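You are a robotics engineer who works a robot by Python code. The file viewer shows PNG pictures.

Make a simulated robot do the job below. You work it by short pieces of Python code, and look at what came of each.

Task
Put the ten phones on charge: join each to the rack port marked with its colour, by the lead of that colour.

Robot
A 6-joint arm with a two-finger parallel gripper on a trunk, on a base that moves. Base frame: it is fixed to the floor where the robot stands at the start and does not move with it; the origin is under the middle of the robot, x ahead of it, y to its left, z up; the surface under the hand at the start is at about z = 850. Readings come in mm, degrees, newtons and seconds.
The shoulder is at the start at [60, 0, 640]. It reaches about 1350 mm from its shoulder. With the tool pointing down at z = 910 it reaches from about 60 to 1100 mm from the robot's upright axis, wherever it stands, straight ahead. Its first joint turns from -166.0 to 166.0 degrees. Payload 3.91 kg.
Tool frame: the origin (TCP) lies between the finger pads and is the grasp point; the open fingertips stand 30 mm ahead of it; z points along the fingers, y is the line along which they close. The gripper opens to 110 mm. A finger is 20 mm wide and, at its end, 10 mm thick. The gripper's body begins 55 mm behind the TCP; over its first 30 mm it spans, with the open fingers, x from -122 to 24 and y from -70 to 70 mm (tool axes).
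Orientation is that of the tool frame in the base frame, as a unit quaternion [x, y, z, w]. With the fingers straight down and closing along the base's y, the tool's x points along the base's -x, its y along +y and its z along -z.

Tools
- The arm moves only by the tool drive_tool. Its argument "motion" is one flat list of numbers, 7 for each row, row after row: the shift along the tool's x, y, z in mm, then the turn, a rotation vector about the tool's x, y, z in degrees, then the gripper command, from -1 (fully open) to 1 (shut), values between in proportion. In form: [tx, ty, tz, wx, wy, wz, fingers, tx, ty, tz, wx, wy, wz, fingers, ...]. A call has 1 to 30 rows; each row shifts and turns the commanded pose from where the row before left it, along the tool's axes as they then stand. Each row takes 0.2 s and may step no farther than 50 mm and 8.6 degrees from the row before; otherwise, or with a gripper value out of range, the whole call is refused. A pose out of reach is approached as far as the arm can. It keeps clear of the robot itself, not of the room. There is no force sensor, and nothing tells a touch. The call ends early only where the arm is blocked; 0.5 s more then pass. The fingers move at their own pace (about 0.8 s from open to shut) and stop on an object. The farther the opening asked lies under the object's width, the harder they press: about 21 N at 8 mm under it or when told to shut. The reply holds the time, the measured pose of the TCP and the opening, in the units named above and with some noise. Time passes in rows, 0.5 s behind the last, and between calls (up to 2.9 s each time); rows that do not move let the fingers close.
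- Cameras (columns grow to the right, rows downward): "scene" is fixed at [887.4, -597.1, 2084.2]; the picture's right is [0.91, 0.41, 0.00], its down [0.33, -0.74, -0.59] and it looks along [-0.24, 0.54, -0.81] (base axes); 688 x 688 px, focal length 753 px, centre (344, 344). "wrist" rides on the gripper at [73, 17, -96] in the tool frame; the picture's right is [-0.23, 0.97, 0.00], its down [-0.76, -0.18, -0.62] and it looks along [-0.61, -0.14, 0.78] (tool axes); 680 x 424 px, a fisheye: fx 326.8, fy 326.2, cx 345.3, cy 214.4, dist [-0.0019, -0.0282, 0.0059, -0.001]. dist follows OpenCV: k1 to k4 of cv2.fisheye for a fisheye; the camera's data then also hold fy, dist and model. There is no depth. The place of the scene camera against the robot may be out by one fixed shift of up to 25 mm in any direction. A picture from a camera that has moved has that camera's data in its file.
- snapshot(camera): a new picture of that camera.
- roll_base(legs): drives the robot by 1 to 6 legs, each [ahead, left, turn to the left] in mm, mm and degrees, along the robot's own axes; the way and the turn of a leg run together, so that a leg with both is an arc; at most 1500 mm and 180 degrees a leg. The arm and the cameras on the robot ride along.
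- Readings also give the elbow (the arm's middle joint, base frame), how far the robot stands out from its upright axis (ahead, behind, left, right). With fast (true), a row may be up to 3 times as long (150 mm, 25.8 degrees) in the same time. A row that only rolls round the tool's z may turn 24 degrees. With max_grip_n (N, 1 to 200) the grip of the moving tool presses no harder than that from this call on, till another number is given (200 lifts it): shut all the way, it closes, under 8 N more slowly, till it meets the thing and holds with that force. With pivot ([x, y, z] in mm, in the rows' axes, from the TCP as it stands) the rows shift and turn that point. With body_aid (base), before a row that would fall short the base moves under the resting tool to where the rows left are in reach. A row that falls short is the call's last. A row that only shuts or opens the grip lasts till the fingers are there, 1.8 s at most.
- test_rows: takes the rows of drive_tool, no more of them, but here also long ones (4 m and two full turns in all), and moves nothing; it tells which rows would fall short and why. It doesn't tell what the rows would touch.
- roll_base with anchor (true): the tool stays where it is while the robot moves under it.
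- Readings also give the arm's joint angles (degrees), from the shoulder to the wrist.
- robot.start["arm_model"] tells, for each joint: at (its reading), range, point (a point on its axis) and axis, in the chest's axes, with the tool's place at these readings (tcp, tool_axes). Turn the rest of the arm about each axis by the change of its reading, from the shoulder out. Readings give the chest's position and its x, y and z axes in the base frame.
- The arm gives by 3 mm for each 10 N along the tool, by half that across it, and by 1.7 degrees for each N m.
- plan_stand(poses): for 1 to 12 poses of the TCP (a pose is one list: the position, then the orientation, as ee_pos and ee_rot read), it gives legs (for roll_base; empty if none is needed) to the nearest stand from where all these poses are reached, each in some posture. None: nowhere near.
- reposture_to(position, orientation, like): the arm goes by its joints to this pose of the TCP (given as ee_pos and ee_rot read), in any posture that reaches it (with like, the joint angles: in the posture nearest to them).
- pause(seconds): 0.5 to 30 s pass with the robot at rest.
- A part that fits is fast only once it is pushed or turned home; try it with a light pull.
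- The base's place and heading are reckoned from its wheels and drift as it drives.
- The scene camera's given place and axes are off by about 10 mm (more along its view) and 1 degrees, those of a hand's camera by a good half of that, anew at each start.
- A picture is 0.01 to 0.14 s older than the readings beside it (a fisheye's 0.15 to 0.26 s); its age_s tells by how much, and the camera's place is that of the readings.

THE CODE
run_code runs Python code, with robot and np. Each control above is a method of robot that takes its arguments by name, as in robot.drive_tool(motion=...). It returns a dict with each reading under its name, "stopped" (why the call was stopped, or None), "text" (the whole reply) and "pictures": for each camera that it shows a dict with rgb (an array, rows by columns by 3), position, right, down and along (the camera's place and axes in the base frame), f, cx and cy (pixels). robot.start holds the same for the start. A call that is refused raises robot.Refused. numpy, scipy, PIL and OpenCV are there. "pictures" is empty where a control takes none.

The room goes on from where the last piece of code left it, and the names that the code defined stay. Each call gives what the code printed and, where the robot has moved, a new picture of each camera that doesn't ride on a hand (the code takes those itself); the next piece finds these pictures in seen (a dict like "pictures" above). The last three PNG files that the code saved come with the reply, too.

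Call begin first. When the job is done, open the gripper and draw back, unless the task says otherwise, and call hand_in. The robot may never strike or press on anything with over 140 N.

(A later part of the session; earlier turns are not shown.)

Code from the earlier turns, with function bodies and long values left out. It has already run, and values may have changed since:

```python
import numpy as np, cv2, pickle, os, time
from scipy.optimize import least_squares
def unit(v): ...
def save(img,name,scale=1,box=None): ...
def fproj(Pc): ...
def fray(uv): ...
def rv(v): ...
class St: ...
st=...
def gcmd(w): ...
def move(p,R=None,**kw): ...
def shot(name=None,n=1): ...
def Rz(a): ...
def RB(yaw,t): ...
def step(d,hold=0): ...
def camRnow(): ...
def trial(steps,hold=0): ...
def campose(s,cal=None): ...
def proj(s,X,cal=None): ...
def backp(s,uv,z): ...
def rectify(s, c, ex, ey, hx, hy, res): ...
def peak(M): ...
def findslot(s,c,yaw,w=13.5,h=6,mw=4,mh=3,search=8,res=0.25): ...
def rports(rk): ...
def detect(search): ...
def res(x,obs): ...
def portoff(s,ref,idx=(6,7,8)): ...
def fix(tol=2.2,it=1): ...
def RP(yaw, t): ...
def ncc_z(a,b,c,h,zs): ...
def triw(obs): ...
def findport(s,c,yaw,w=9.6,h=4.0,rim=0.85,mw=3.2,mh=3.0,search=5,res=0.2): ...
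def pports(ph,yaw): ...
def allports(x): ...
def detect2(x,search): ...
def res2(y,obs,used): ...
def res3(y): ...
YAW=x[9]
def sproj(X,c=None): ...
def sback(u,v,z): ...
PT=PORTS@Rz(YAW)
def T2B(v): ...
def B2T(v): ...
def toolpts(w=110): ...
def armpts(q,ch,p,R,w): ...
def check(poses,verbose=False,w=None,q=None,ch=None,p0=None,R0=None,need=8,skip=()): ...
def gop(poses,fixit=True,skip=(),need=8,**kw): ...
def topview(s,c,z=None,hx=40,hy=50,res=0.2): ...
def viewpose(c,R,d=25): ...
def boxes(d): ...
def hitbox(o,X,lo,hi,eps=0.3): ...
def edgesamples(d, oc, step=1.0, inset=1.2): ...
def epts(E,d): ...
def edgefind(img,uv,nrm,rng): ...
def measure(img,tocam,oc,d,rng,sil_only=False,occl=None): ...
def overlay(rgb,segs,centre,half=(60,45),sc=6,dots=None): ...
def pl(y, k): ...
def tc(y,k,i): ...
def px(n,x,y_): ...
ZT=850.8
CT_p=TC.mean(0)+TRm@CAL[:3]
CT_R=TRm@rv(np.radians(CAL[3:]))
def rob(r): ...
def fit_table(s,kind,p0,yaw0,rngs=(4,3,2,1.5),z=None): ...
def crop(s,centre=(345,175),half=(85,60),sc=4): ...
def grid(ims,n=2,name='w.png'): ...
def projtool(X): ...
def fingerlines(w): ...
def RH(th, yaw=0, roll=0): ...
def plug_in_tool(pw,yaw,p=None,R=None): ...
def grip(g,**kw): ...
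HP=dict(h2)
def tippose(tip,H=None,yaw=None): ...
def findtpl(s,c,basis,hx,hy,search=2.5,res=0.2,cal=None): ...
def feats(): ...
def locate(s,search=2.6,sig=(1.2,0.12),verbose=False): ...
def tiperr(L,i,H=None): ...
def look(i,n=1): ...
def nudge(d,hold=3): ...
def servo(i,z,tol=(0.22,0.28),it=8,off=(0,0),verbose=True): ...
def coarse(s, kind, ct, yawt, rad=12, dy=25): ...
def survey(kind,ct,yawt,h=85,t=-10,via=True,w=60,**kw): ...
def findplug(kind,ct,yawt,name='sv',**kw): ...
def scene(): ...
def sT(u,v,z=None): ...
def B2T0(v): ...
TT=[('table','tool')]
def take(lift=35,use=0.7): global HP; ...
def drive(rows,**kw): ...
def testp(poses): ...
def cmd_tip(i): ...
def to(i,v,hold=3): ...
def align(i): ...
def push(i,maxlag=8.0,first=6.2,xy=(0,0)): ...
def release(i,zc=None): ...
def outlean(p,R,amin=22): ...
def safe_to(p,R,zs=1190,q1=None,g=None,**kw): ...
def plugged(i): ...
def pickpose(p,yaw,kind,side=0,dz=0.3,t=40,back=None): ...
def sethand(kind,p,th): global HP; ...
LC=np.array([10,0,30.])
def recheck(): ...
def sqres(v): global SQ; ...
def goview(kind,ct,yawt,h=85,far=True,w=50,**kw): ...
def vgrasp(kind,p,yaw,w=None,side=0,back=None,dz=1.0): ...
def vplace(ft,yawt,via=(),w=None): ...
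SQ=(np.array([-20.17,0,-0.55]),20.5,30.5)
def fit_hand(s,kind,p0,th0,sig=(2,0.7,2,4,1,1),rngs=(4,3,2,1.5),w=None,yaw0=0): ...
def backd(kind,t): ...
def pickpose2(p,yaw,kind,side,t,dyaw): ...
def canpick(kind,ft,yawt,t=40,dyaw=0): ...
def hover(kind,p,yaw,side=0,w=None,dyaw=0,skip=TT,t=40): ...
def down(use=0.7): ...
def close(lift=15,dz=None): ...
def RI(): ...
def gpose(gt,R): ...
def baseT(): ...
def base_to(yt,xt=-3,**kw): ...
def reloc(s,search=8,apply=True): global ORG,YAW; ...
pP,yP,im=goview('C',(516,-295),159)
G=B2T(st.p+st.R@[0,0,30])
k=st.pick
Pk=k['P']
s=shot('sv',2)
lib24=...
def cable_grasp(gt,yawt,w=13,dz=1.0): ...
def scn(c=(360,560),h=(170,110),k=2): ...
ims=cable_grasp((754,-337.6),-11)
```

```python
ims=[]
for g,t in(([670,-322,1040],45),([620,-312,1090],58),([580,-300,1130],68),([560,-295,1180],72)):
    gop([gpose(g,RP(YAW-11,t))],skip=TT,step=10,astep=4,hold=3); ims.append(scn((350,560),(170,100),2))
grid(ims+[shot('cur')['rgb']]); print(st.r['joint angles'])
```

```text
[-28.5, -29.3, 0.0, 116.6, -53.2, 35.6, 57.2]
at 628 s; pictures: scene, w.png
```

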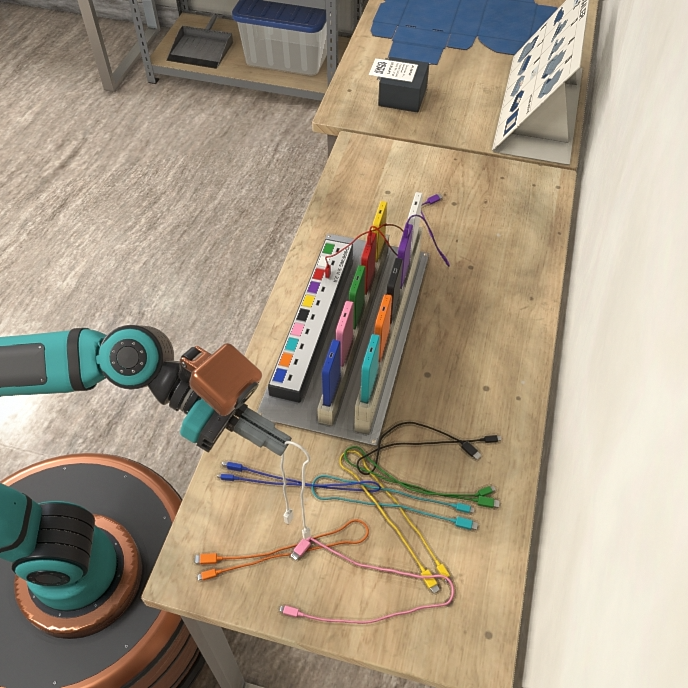

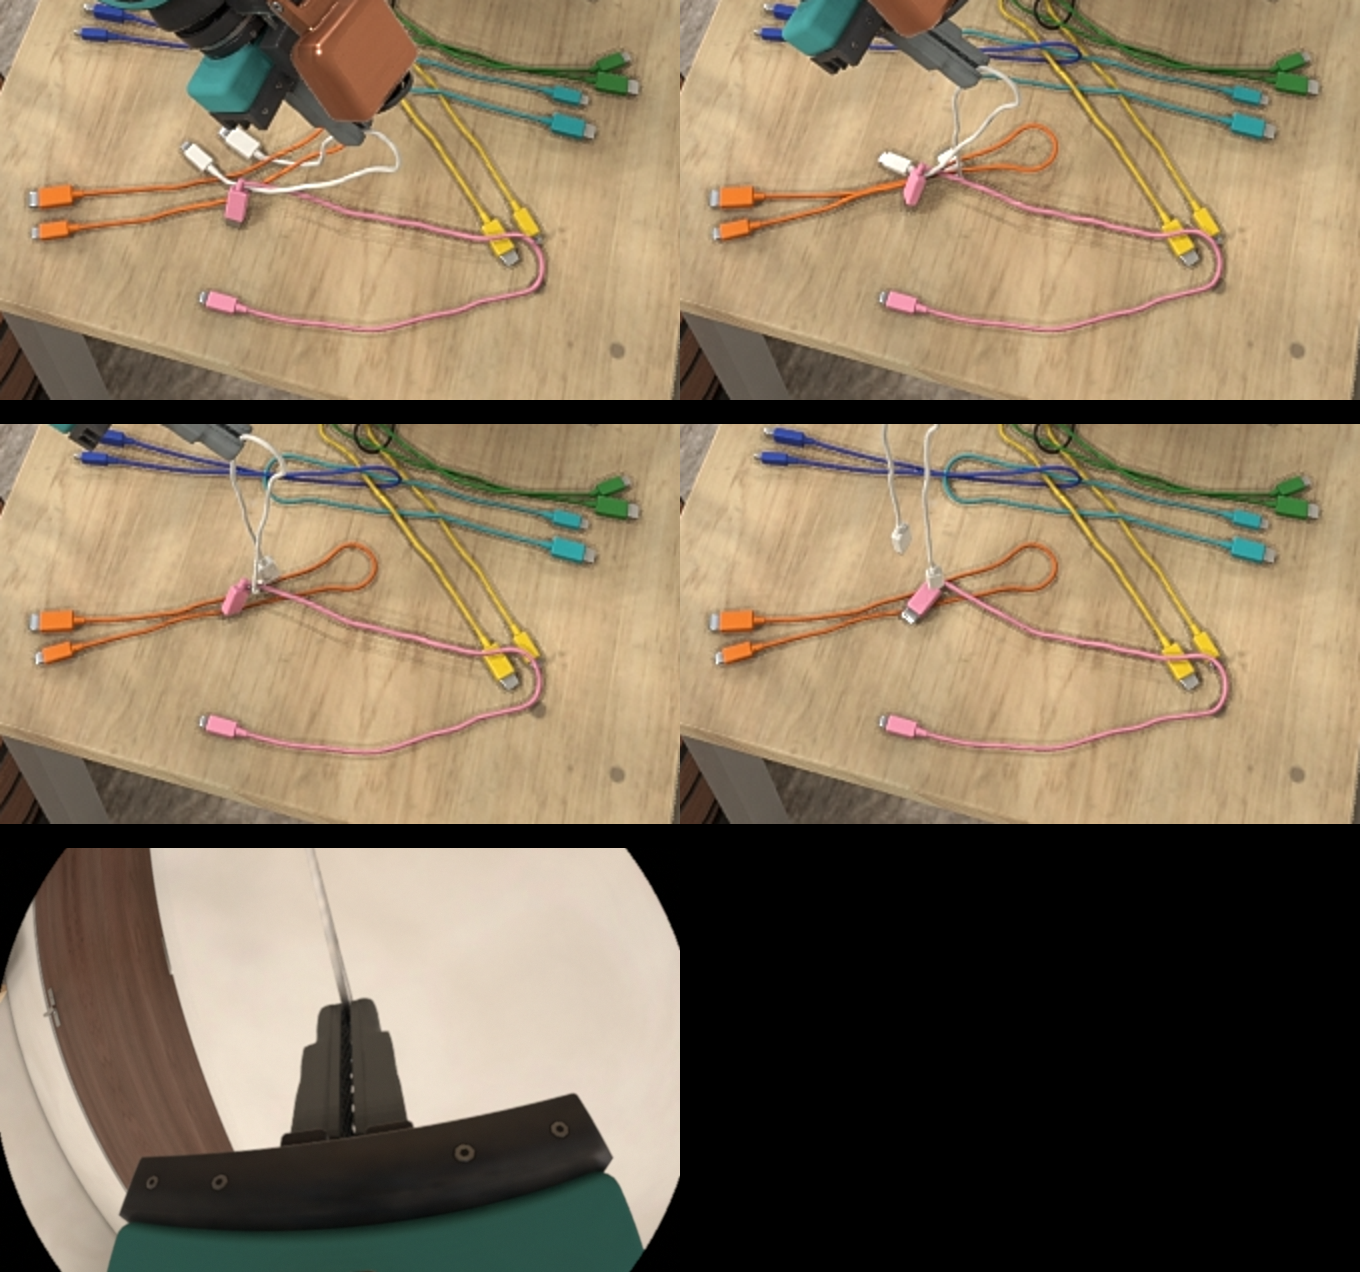

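```python
gop([gpose([540,-280,1260],RP(YAW-11,70)),gpose([440,-200,1320],RP(YAW-11,65))],step=15,hold=3); a=scn((350,480),(170,180),2)
base_to(70); print(B2T(st.p),st.r['joint angles'])
grid([a,scn((330,260),(170,180),2)])
```

```text
base now (array([-5.42, 60.52]), np.float64(-10.385912651310381))
[ 406.35  198.38 1331.1 ] [-57.6, -28.6, 0.0, 98.0, -54.0, 72.6, 56.7]
at 639 s; pictures: scene, w.png
```

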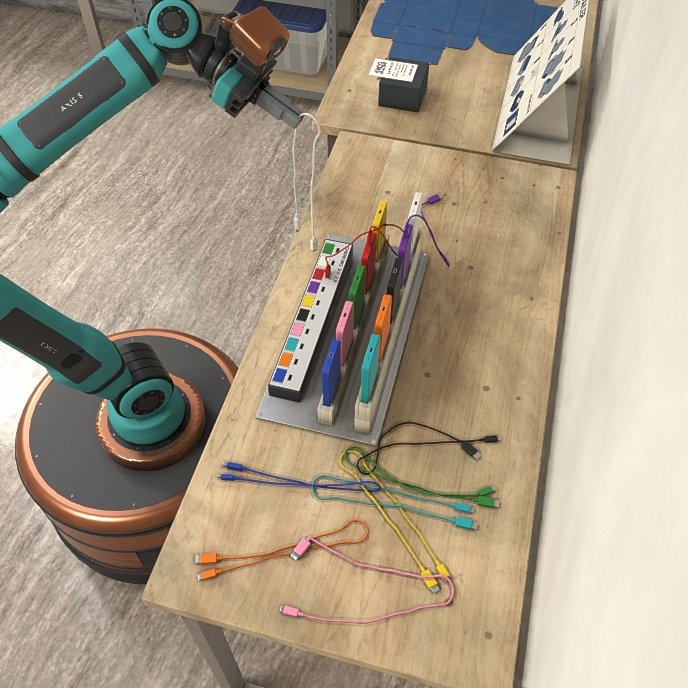

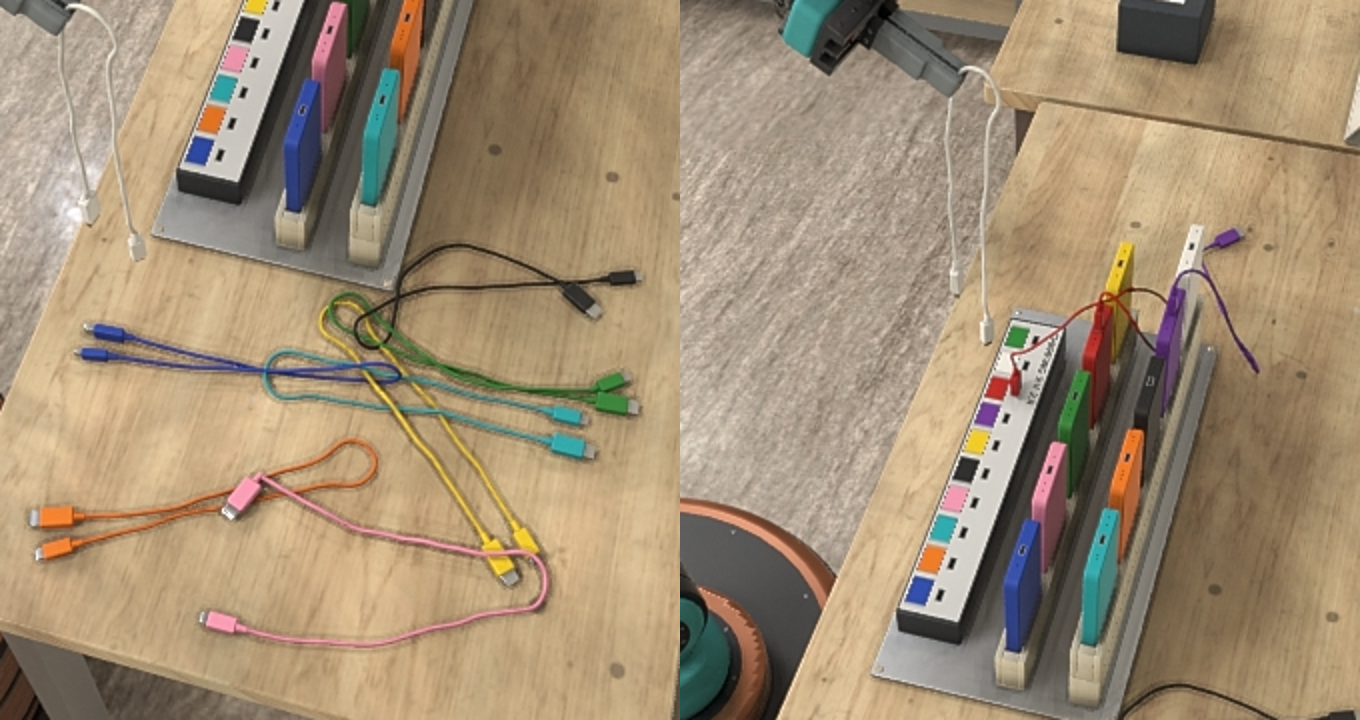

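```python
P=[gpose([390,500,1300],RP(YAW+15,60)),gpose([370,690,1200],RP(YAW+15,58))]
Q=[gpose(g,RP(YAW+y,t)) for g,y,t in(([385,692,1150],12,55),([440,694,1105],8,50),([540,696,1030],4,38),([640,698,940],0,22),([705,700,875],0,5),([712,700,855],0,0))]
print(testp(P+Q)); check(P+Q,True,skip=TT)
gop(P,step=20,hold=3); st.r=robot.pause(seconds=2)
gop(Q,step=14,astep=4,hold=3,skip=TT); a=shot('cur')['rgb']; grip(gcmd(14)); drive([[0,0,0,0,0,0,st.g]])
gop([gpose([712,700,900],st.R),gpose([560,690,1000],RP(YAW+90,0)),gpose([450,680,960],RP(YAW+180,0))],skip=TT,hold=3); grip(gcmd(60))
s=shot('sv',2); grid([a,s['rgb'],scn((420,170),(113,70),3),topview(s,(470,680),hx=80,hy=110,res=0.4)])
```

```text
every row is in reach
ok margin 30.8 ikerr 0.0 jump 3.2 q end [-55.  35.  61.   0.  84.  45.] j7 45.0 74.0 {('table', 'tool'): 5.5}
at 668 s; pictures: scene, w.png
```

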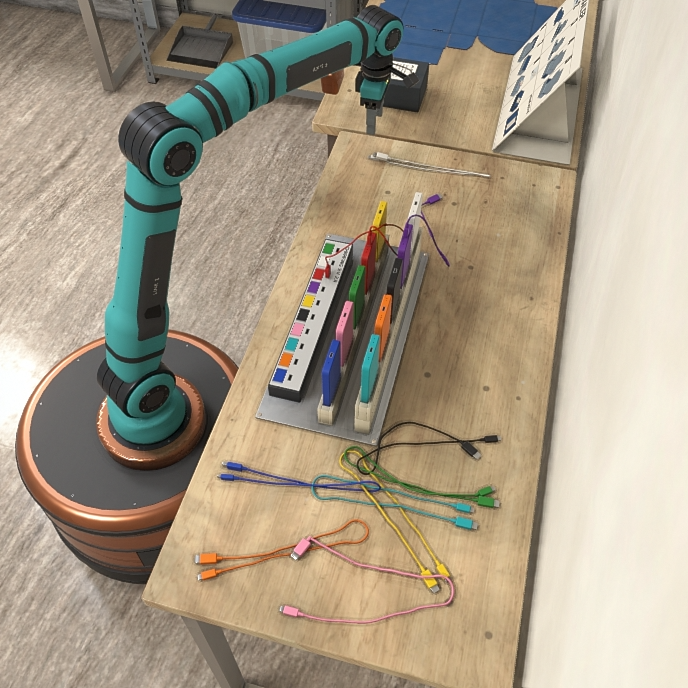

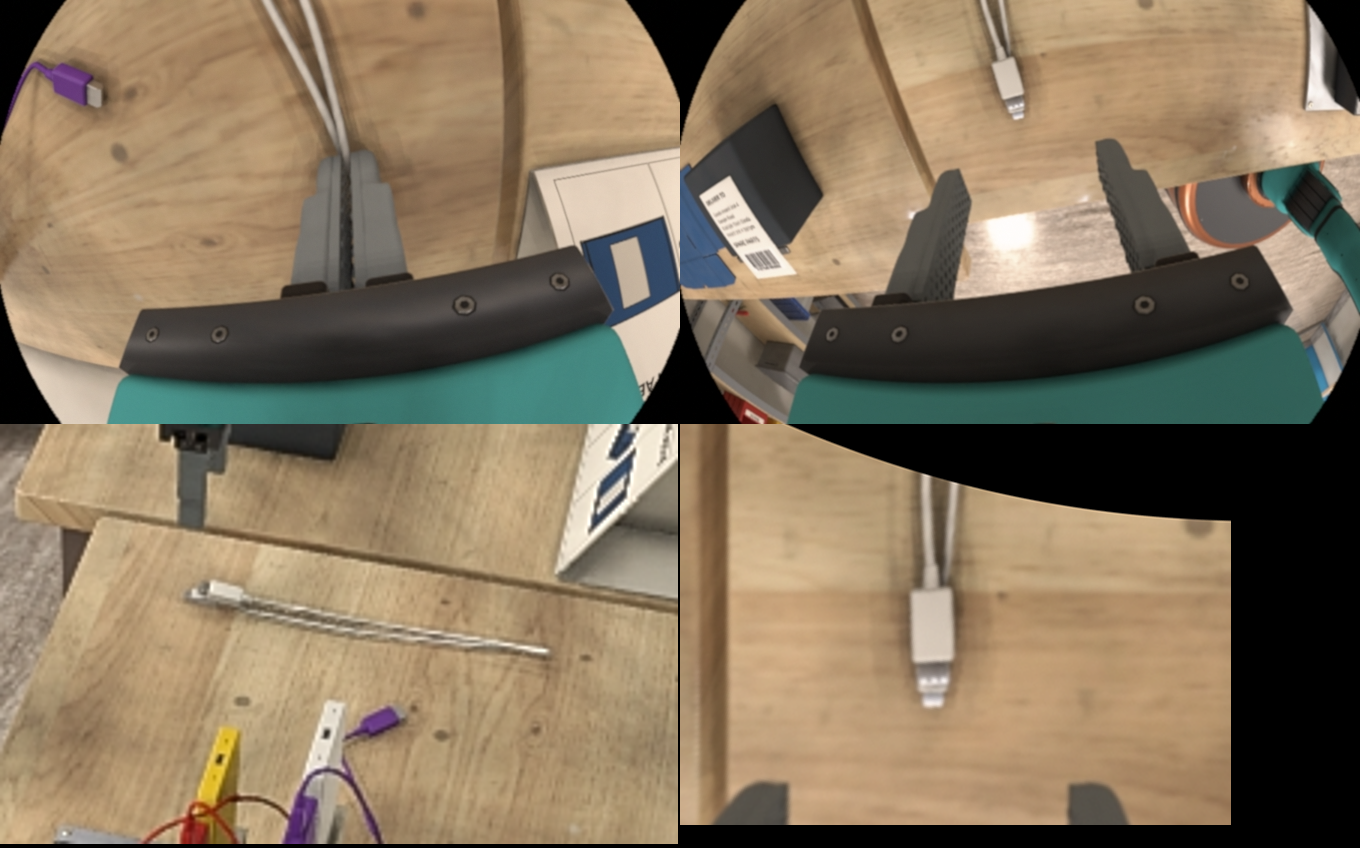

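```python
p=T2B([465,688,ZT+95]); gop([(p,RP(YAW+180,0))],hold=3); s=shot('sv',2)
ZT+=6.3
sc,p0,y0=coarse(s,'A',(473,689),180); pP,yP,im=fit_table(s,'A',p0,y0); print(B2T(pP),yP-YAW)
ZT-=6.3
grid([im,crop(s,(345,130),(85,60),4)])
```

```text
[457.6  688.83 860.75] 181.51190033265135
at 670 s; pictures: scene, w.png
```

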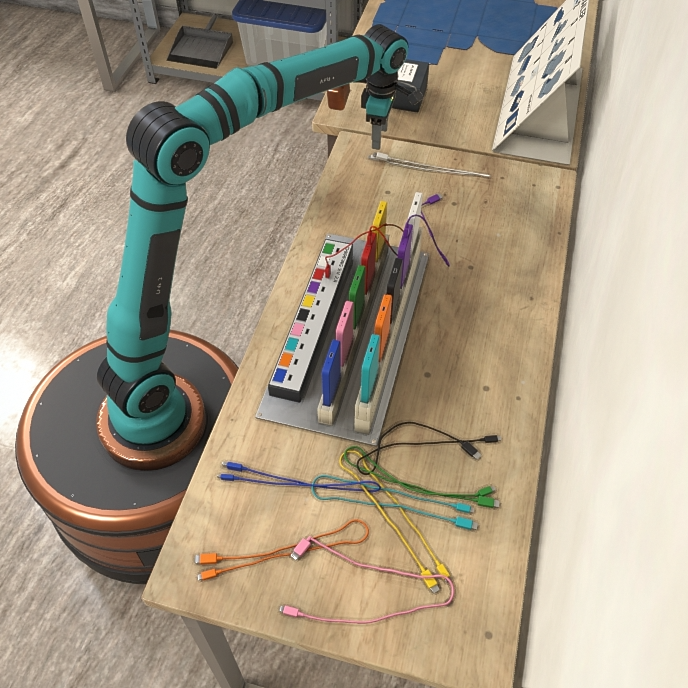

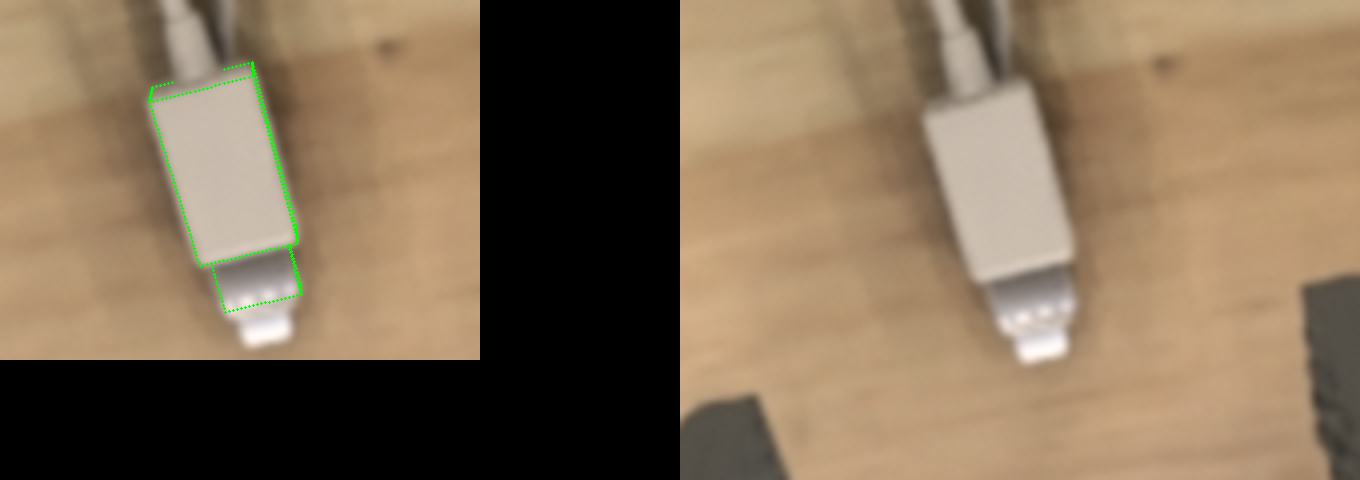

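```python
vgrasp('A',pP,yP,dz=7.2); st.vg['z']-=6.0
pA,yA,imA=vplace((463,742),170)
pP,yP,im=goview('C',(455,689),181,far=False); grid([imA,im,st.shots['sv']['rgb']])
```

```text
opening 15.0
plug A front T [461.13 739.45 854.45] yawT 169.2 coarse [462.51 739.48 856.27] 169 135
plug C front T [441.92 690.42 853.95] yawT 174.5 coarse [442.38 689.88 855.52] 176 134
at 682 s; pictures: scene, w.png
```

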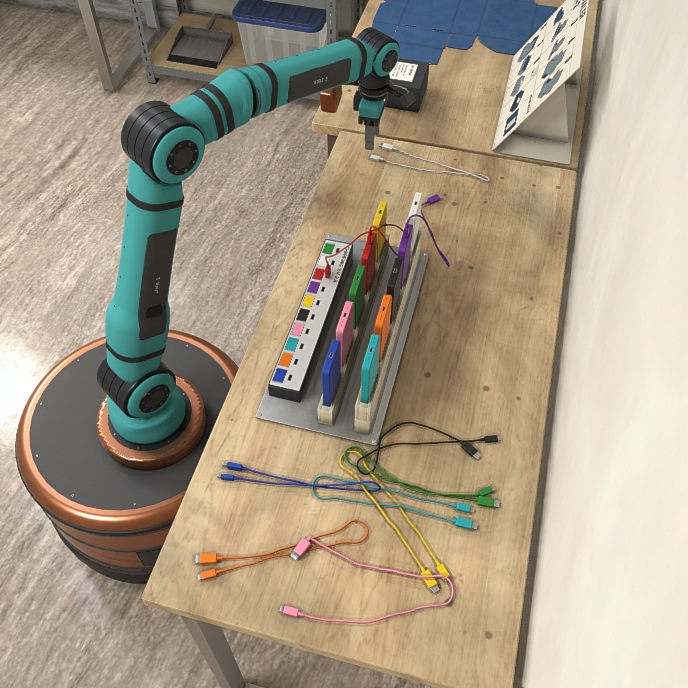

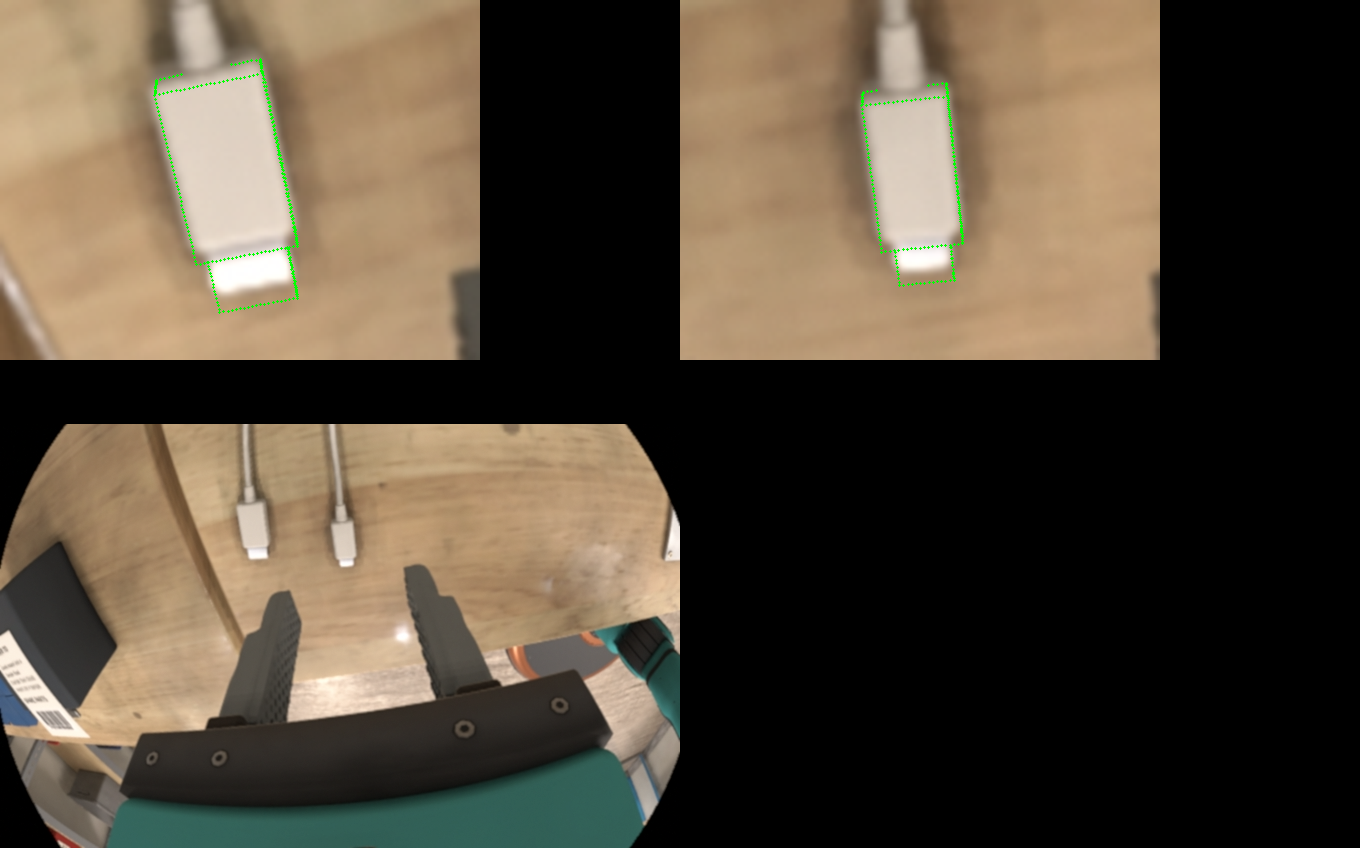

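```python
pP=pP-1.4*Rz(yP)[:,0]
ims=[hover('C',pP,yP,side=0,t=38,w=20)]; st.pick['d'][2]=np.clip(st.pick['d'][2],-1,0.7); ims.append(down()); ims.append(close(lift=20,dz=3.8))
G=B2T(st.p+st.R@[0,0,30])
gop([gpose(G+[20,-10,60],RP(yP,10)),gpose([540,620,1050],RB(YAW-5,15))],skip=TT,step=15,astep=5,hold=3); ims.append(recheck()); grid(ims,2)
```

```text
hover: plug seen off by [ 0.09 -0.54 -0.34] yaw -1.9 read [-0.13  1.41 -1.  ] [-59.6, 24.3, 0.0, 81.4, 30.3, 97.0, -127.6]
before closing: gap 3.1 [-0.01 -0.19 -0.44  1.56 -2.85 -0.01]
opening 11.7 11.7 a 16.2 in hand [ 0.1  -0.08  0.78 -3.25  0.01  0.12]
in hand now [-0.01 -0.09  0.15  2.09 -0.01 -0.05]
at 693 s; pictures: scene, w.png
```

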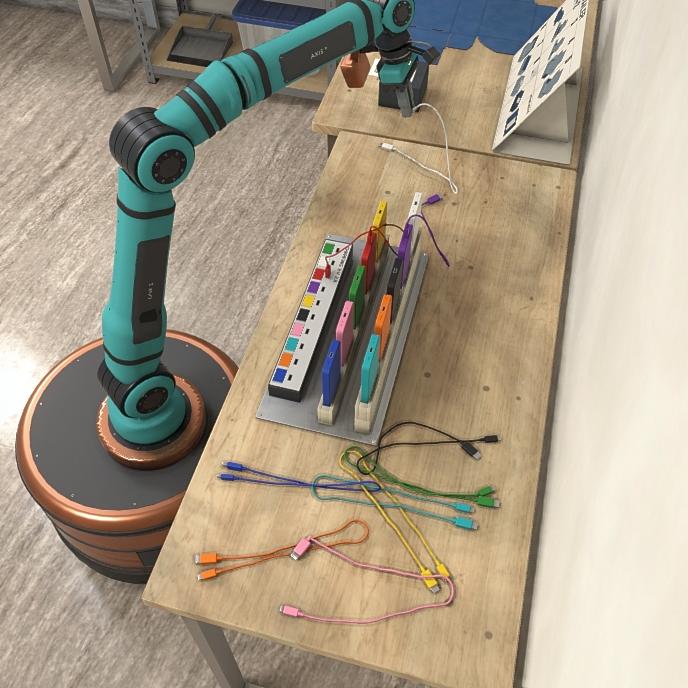

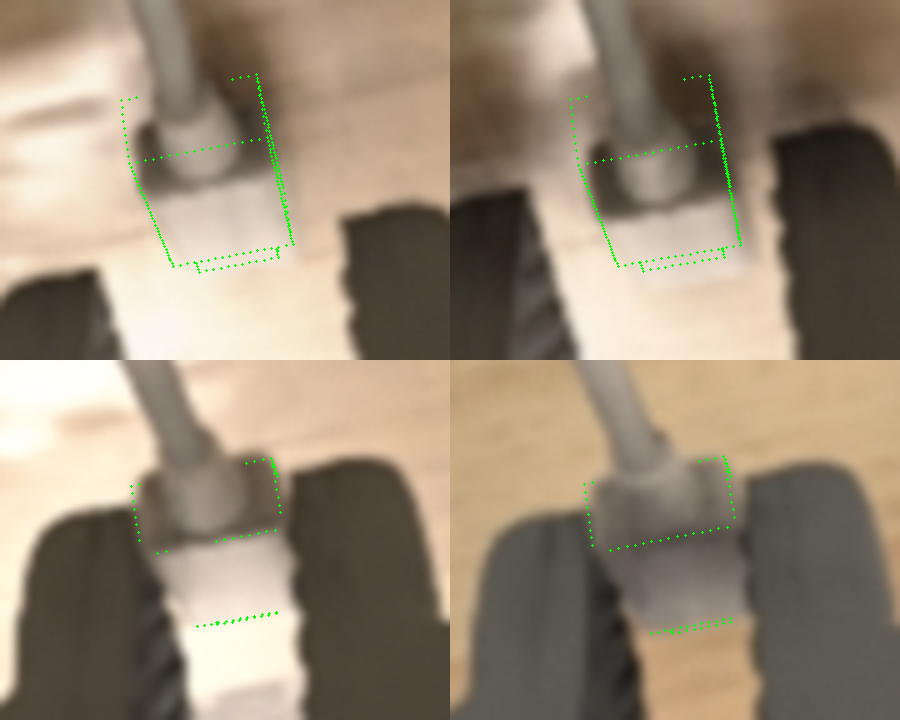

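```python
lib25=r'''
def refit():
    h=fit_hand(shot('cur',2),HP['kind'],HP['p'],HP['th']-0.5,sig=(0.5,0.7,1.0,3,1,1)); print('refit',h['y']); sethand(HP['kind'],h['p'],h['th']+0.5); return h['im']
def over(i,z=14,via=(),rl=False,**kw):
    if rl:
        gop(list(via)+[tippose(T2B(PT[i]+[0,0,40]))],step=20,hold=3,**kw); reloc(shot('cur',2)); via=()
    gop(list(via)+[tippose(T2B(PT[i]+[0,0,z]))],step=20,hold=3,**kw)
    return [align(i),st.s['rgb']]
'''
open('lib25.py','w').write(lib25); exec(lib25)
im=refit(); print(HP['th'],(HP['p']-LC)@HP['R'])
ims=over(19,via=[gpose([600,520,1130],RI()),gpose([630,400,1130],RI())],rl=True); grid([im]+ims)
```

```text
refit [-0.01 -0.01  0.15  2.19  0.08 -0.09]
51.445848992229315 [16.28 -0.1   4.44]
reloc failed
Traceback (most recent call last):
  File "code85", line 13, in <module>
    ims=over(19,via=[gpose([600,520,1130],RI()),gpose([630,400,1130],RI())],rl=True); grid([im]+ims)
TypeError: 'NoneType' object is not subscriptable
at 700 s; pictures: scene
```

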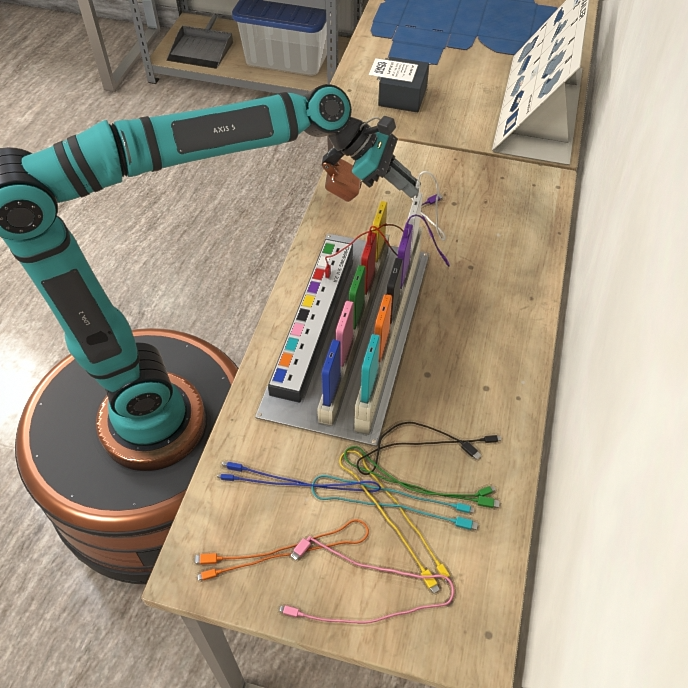

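```python
s=shot('cur',2); save(overlay(s['rgb'],[(proj(s,T2B(PT)),(0,255,0))],(340,212),(340,212),2),'w.png')
L=locate(s,search=12,sig=(8,0.8),verbose=True)
```

```text
[ 0.11  4.45 -0.51  0.06  0.17  0.16] [('port12', 0.88, [0.0, 0.0]), ('port17', 0.88, [-0.0, -0.0])]
at 700 s; pictures: w.png
```

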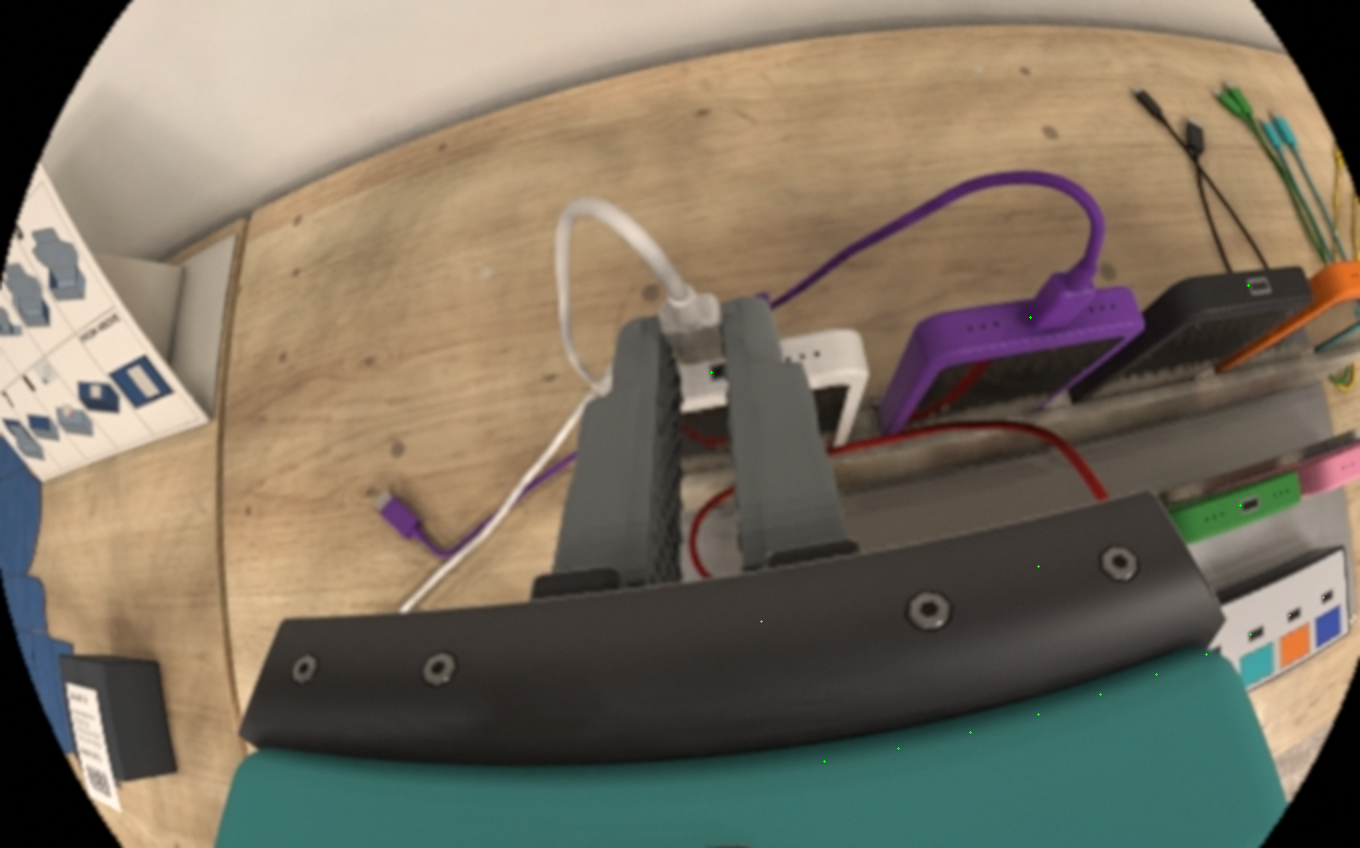

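```python
lib26=r'''
def feats():
    F=[]
    for i in range(10): F.append(('slot%d'%i,PT[i],[[(0,0,5.9,13.4)]],5.8,10.5,0.85,0.3))
    for i in range(10): F.append(('sq%d'%i,PT[i]+SQ[0],[[(0,0,SQ[1],SQ[2])]],SQ[1]/2+2.5,SQ[2]/2+2.5,0.8,0.4))
    for i in range(10,20):
        F.append(('port%d'%i,PT[i],[[(0,0,4,9.6)],[(0,0,5.7,11.3)]],5,8,0.8,0.2))
        if i!=17:
            for sg in(-1,1):
                F.append(('dots%d%+d'%(i,sg),PT[i]+[0,sg*20,-0.3],[[(0,k*4,1.1,1.1) for k in(-1,0,1)]],2.6,7,0.5,0.2))
                if i==getattr(st,'own',-1): F.append(('dot2%d%+d'%(i,sg),PT[i]+[0,sg*22.5,-0.3],[[(0,sg*k,1.1,1.1) for k in(-2.5,1.5)]],2.4,4.2,0.55,0.2))
    return F
def locate(s,search=2.6,sig=(1.2,0.12),verbose=False,only=None):
    o,Rc=campose(s); ob=[]
    for n,ct,basis,hx,hy,thr,res in feats():
        c=T2B(ct); uv=proj(s,c)[0]
        if not(12<uv[0]<668 and 8<uv[1]<345) or unit(o-c)[2]<0.55 or np.linalg.norm(o-c)>(260 if n[0]=='d' else 460): continue
        if n[0]=='d' and search>3: continue
        if n[:4]=='dot2' and any(b[0]=='dots'+n[4:] for b in ob): continue
        X,sc=findtpl(s,c,basis,hx,hy,(2.0 if n[:4]=='dot2' else 2.6) if n[0]=='d' else search,res)
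        if sc>thr: ob.append((n,c,proj(s,X)[0],sc))
    if not ob: return None
    C=np.array([b[1] for b in ob]); U=np.array([b[2] for b in ob]); sg=np.array([0.12 if b[0][:2] in('sl','po') else 0.22 for b in ob])
    def rr(y): return np.r_[rob(((fproj((C-o-y[:3])@(rv(np.radians(y[3:]))@Rc))-U)/sg[:,None]).ravel()/1.5)*1.5,y[:3]/sig[0],y[3:]/sig[1]]
    y0=least_squares(lambda y:np.r_[((fproj((C-o-y[:3])@(rv(np.radians(y[3:]))@Rc))-U)/0.3).ravel(),y[:3]/sig[0],y[3:]/sig[1]],np.zeros(6),loss='soft_l1').x
    f=least_squares(rr,y0); y=f.x; e=fproj((C-o-y[:3])@(rv(np.radians(y[3:]))@Rc))-U
    cov=np.linalg.inv(f.jac.T@f.jac); Rc2=rv(np.radians(y[3:]))@Rc; Rt=Rc2@CT_R.T; pt=o+y[:3]-Rt@CT_p
    good=np.linalg.norm(e,axis=1)<0.5
    offs={}
    for b in ob:
        d=Rc2@fray(b[2])[0]; X=o+y[:3]+d*(b[1][2]-o[2]-y[2])/d[2]; offs[b[0]]=((X-b[1])@Rz(YAW))[:2]
    if verbose: print(y,{k:v.round(2).tolist() for k,v in offs.items()})
    return dict(p=pt,R=Rt,y=y,cov=cov,o=o+y[:3],n=int(good.sum()),bad=int((~good).sum()),names=[b[0] for b,g in zip(ob,good) if g],offs=offs)
def over(i,z=14,via=(),rl=False,**kw):
    st.own=i
    if rl:
        gop(list(via)+[tippose(T2B(PT[i]+[-35,-15 if i%5>2 else 15,60]))],step=20,hold=3,**kw)
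        if reloc(shot('cur',2)) is None: raise RuntimeError('reloc')
        locate(shot('cur',2),verbose=True); via=[tippose(T2B(PT[i]+[0,0,35]))]
    gop(list(via)+[tippose(T2B(PT[i]+[0,0,z]))],step=20,hold=3,**kw)
    a=align(i); print(st.L['names'])
    return [a,st.s['rgb']]
'''
open('lib26.py','w').write(lib26); exec(lib26)
gop([tippose(T2B(PT[19]+[0,0,40])),tippose(T2B(PT[19]+[-35,-15,60]))],step=20,hold=3)
s=shot('cur',3); reloc(s); L=locate(s,verbose=True); save(s['rgb'],'w.png',1.5)
```

```text
reloc shift [-0.97  5.84  0.02 -0.04  0.19  0.13] marks 4 0
[-0.06 -0.17  0.07  0.01  0.09  0.01] {'port11': [0.02, -0.02], 'port12': [0.04, 0.08], 'dots13+1': [0.05, -0.05], 'port16': [-0.02, -0.0], 'port17': [-0.01, -0.18], 'dots18+1': [-0.1, 0.16]}
at 703 s; pictures: scene, w.png
```

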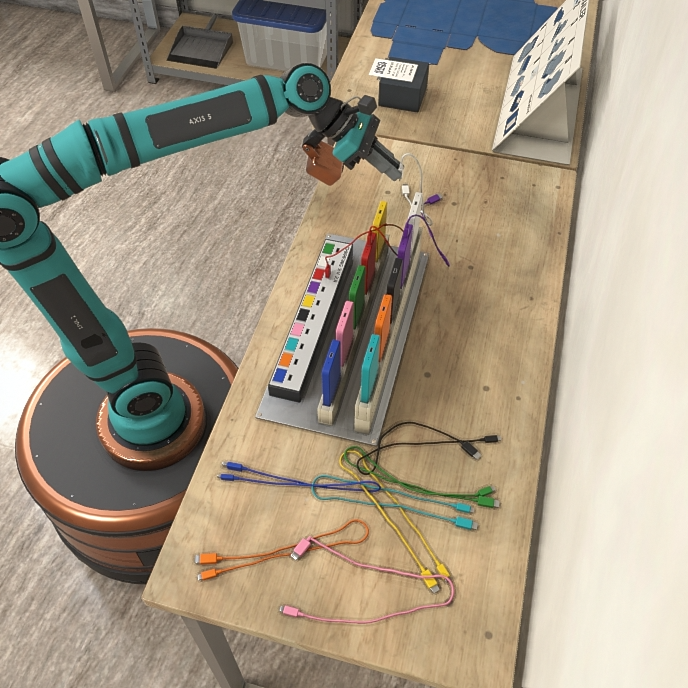

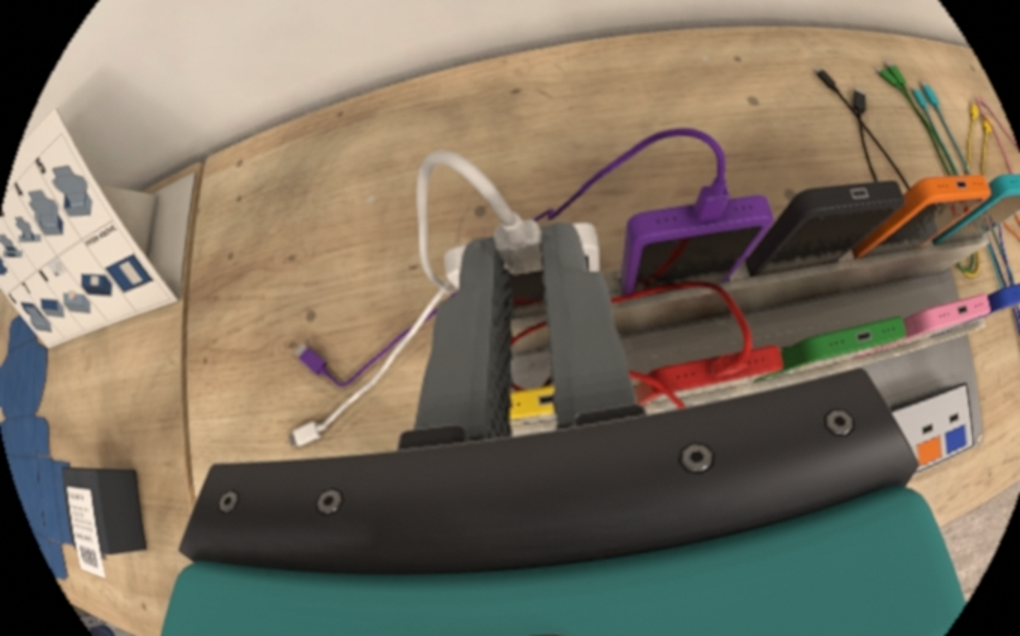

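```python
exec(r'''
def over(i,z=14,via=(),rl=False,side=None,**kw):
    st.own=i
    if rl or side:
        gop(list(via)+[tippose(T2B(PT[i]+[0,side or -45,45]))],step=20,hold=3,**kw)
        if rl and reloc(shot('cur',2)) is None: raise RuntimeError('reloc')
        locate(shot('cur',2),verbose=True); via=[tippose(T2B(PT[i]+[0,0,40]))]
    gop(list(via)+[tippose(T2B(PT[i]+[0,0,z]))],step=20,hold=3,**kw)
    a=align(i); print(st.L['names'])
    return [a,st.s['rgb']]
''')
ims=over(19,side=42); grid(ims)
```

```text
[ 0.43 -0.44  0.98 -0.04  0.02  0.02] {'port12': [0.04, 0.03], 'port17': [0.01, -0.06], 'dots18-1': [-0.25, 0.06], 'dots18+1': [-0.08, 0.1], 'port19': [0.03, -0.0], 'dots19-1': [-0.01, -0.0]}
aligned [-0.21  0.09  1.85] sd [0.13 0.1  0.24] marks 9 0 scatter [0.14 0.34 0.21] rot [-0.33 -0.24 -0.06]
['slot1', 'slot2', 'sq1', 'port12', 'dots12+1', 'port17', 'dots18-1', 'dots18+1', 'dot219-1']
at 711 s; pictures: scene, w.png
```

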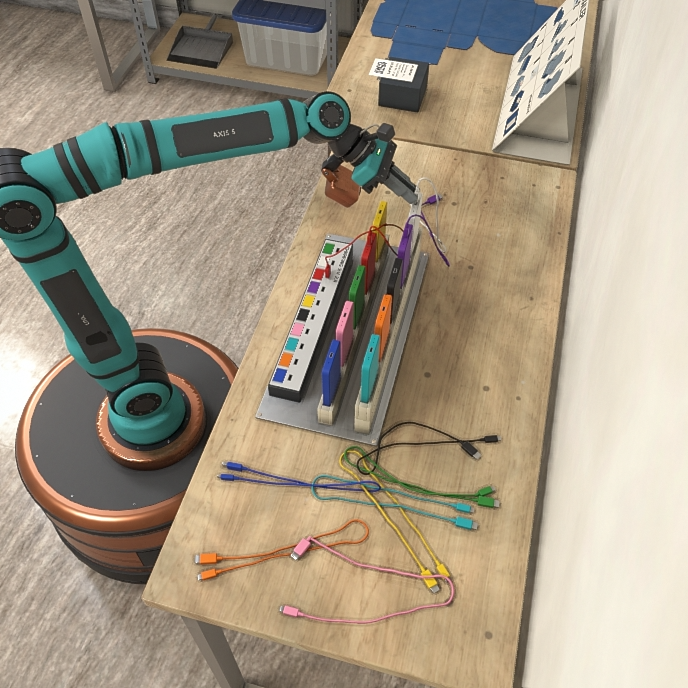

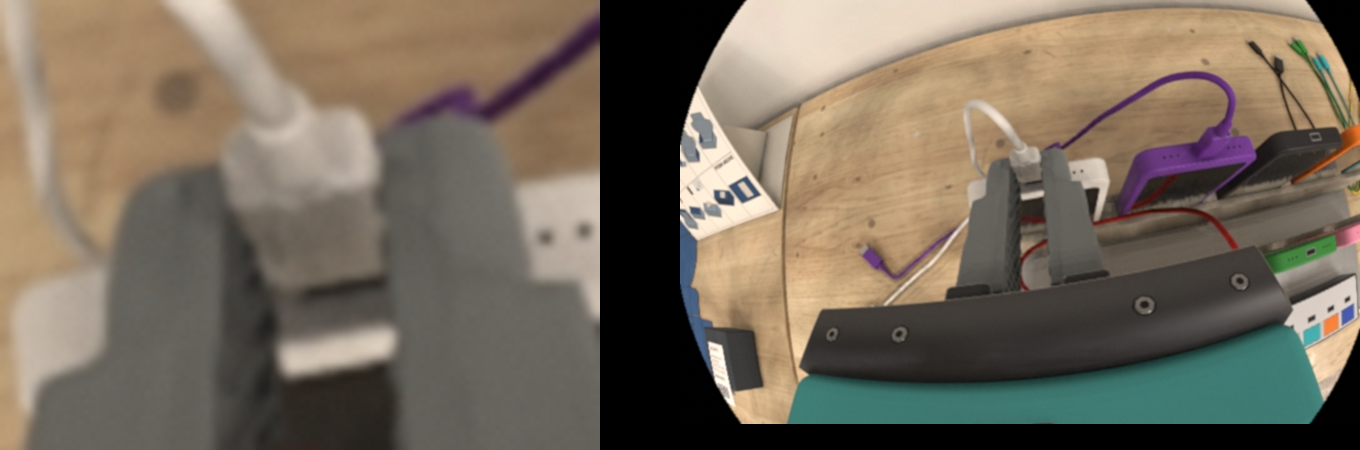

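```python
ok=push(19); ims=[crop(st.s,(345,170),(60,45),5)]
if ok: ims+=release(19); plugged(19)
grid(ims)
```

```text
seated 0.8:(0.1 0.4 1.3) -0.7:(0.1 0.8 0.5) -2.2:(0.4 0.5 -0.0) -3.7:(-0.2 0.6 -0.7) -5.2:(-0.4 0.6 -1.1) -7.2:(-0.5 0.3 -2.2) -9.2:(-0.7 0.2 -5.1) -11.2:(-1.1 0.2 -6.0) -13.2:(-1.5 0.3 -5.9)
at 723 s; pictures: scene, w.png
```

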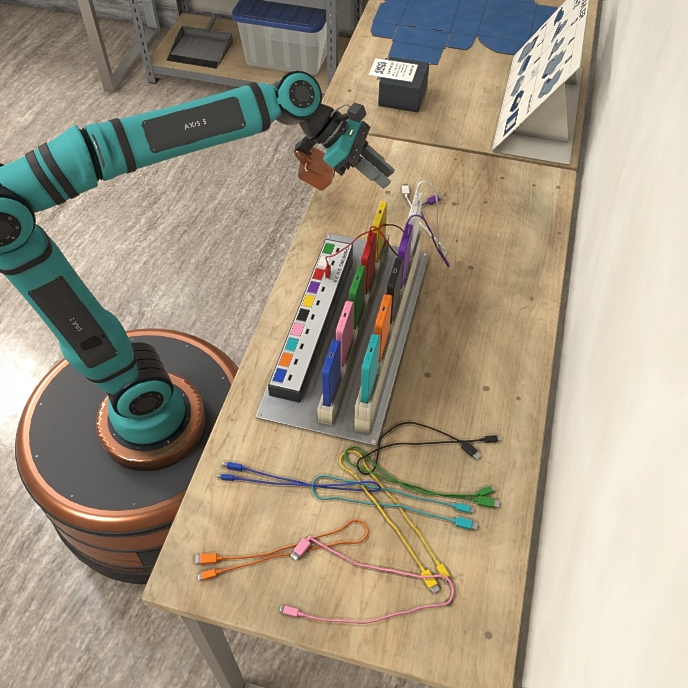

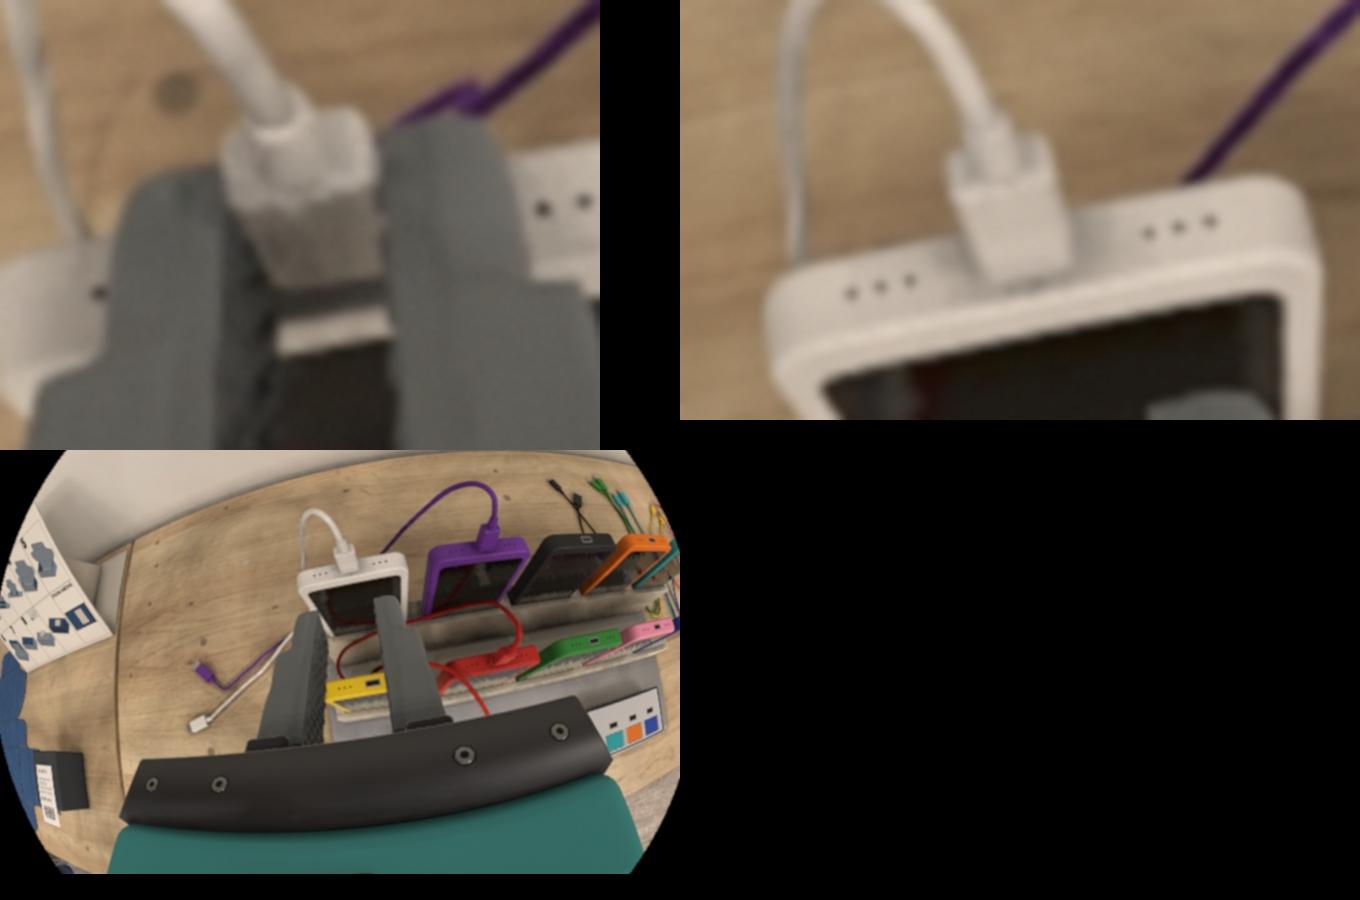

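```python
gop([(st.p+[0,0,60],st.R),(T2B([440,400,1230]),RB(YAW,45))],g=-1)
base_to(-330)
gop([(T2B([440,20,1090]),RB(YAW,45))],hold=3); reloc(shot('cur',2))
ims=[]
for n,c in(('h1',[640,-170,975]),('h2',[770,-150,975]),('h3',[760,-290,975]),('h4',[560,-300,975])):
    R=RP(YAW,-15) if n!='h2' and n!='h3' else RP(YAW,-3)
    if n=='h1': safe_to(T2B(c),R,zs=1150)
    else: gop([(T2B(c),R)],hold=3)
    s=shot(n,3); ims.append(s['rgb'])
grid(ims)
```

```text
base now (array([  -5.15, -332.69]), np.float64(-10.155827818223546))
reloc shift [ 2.55 -4.12 -1.17 -0.11 -0.04  0.07] marks 12 0
at 747 s; pictures: scene, w.png
```

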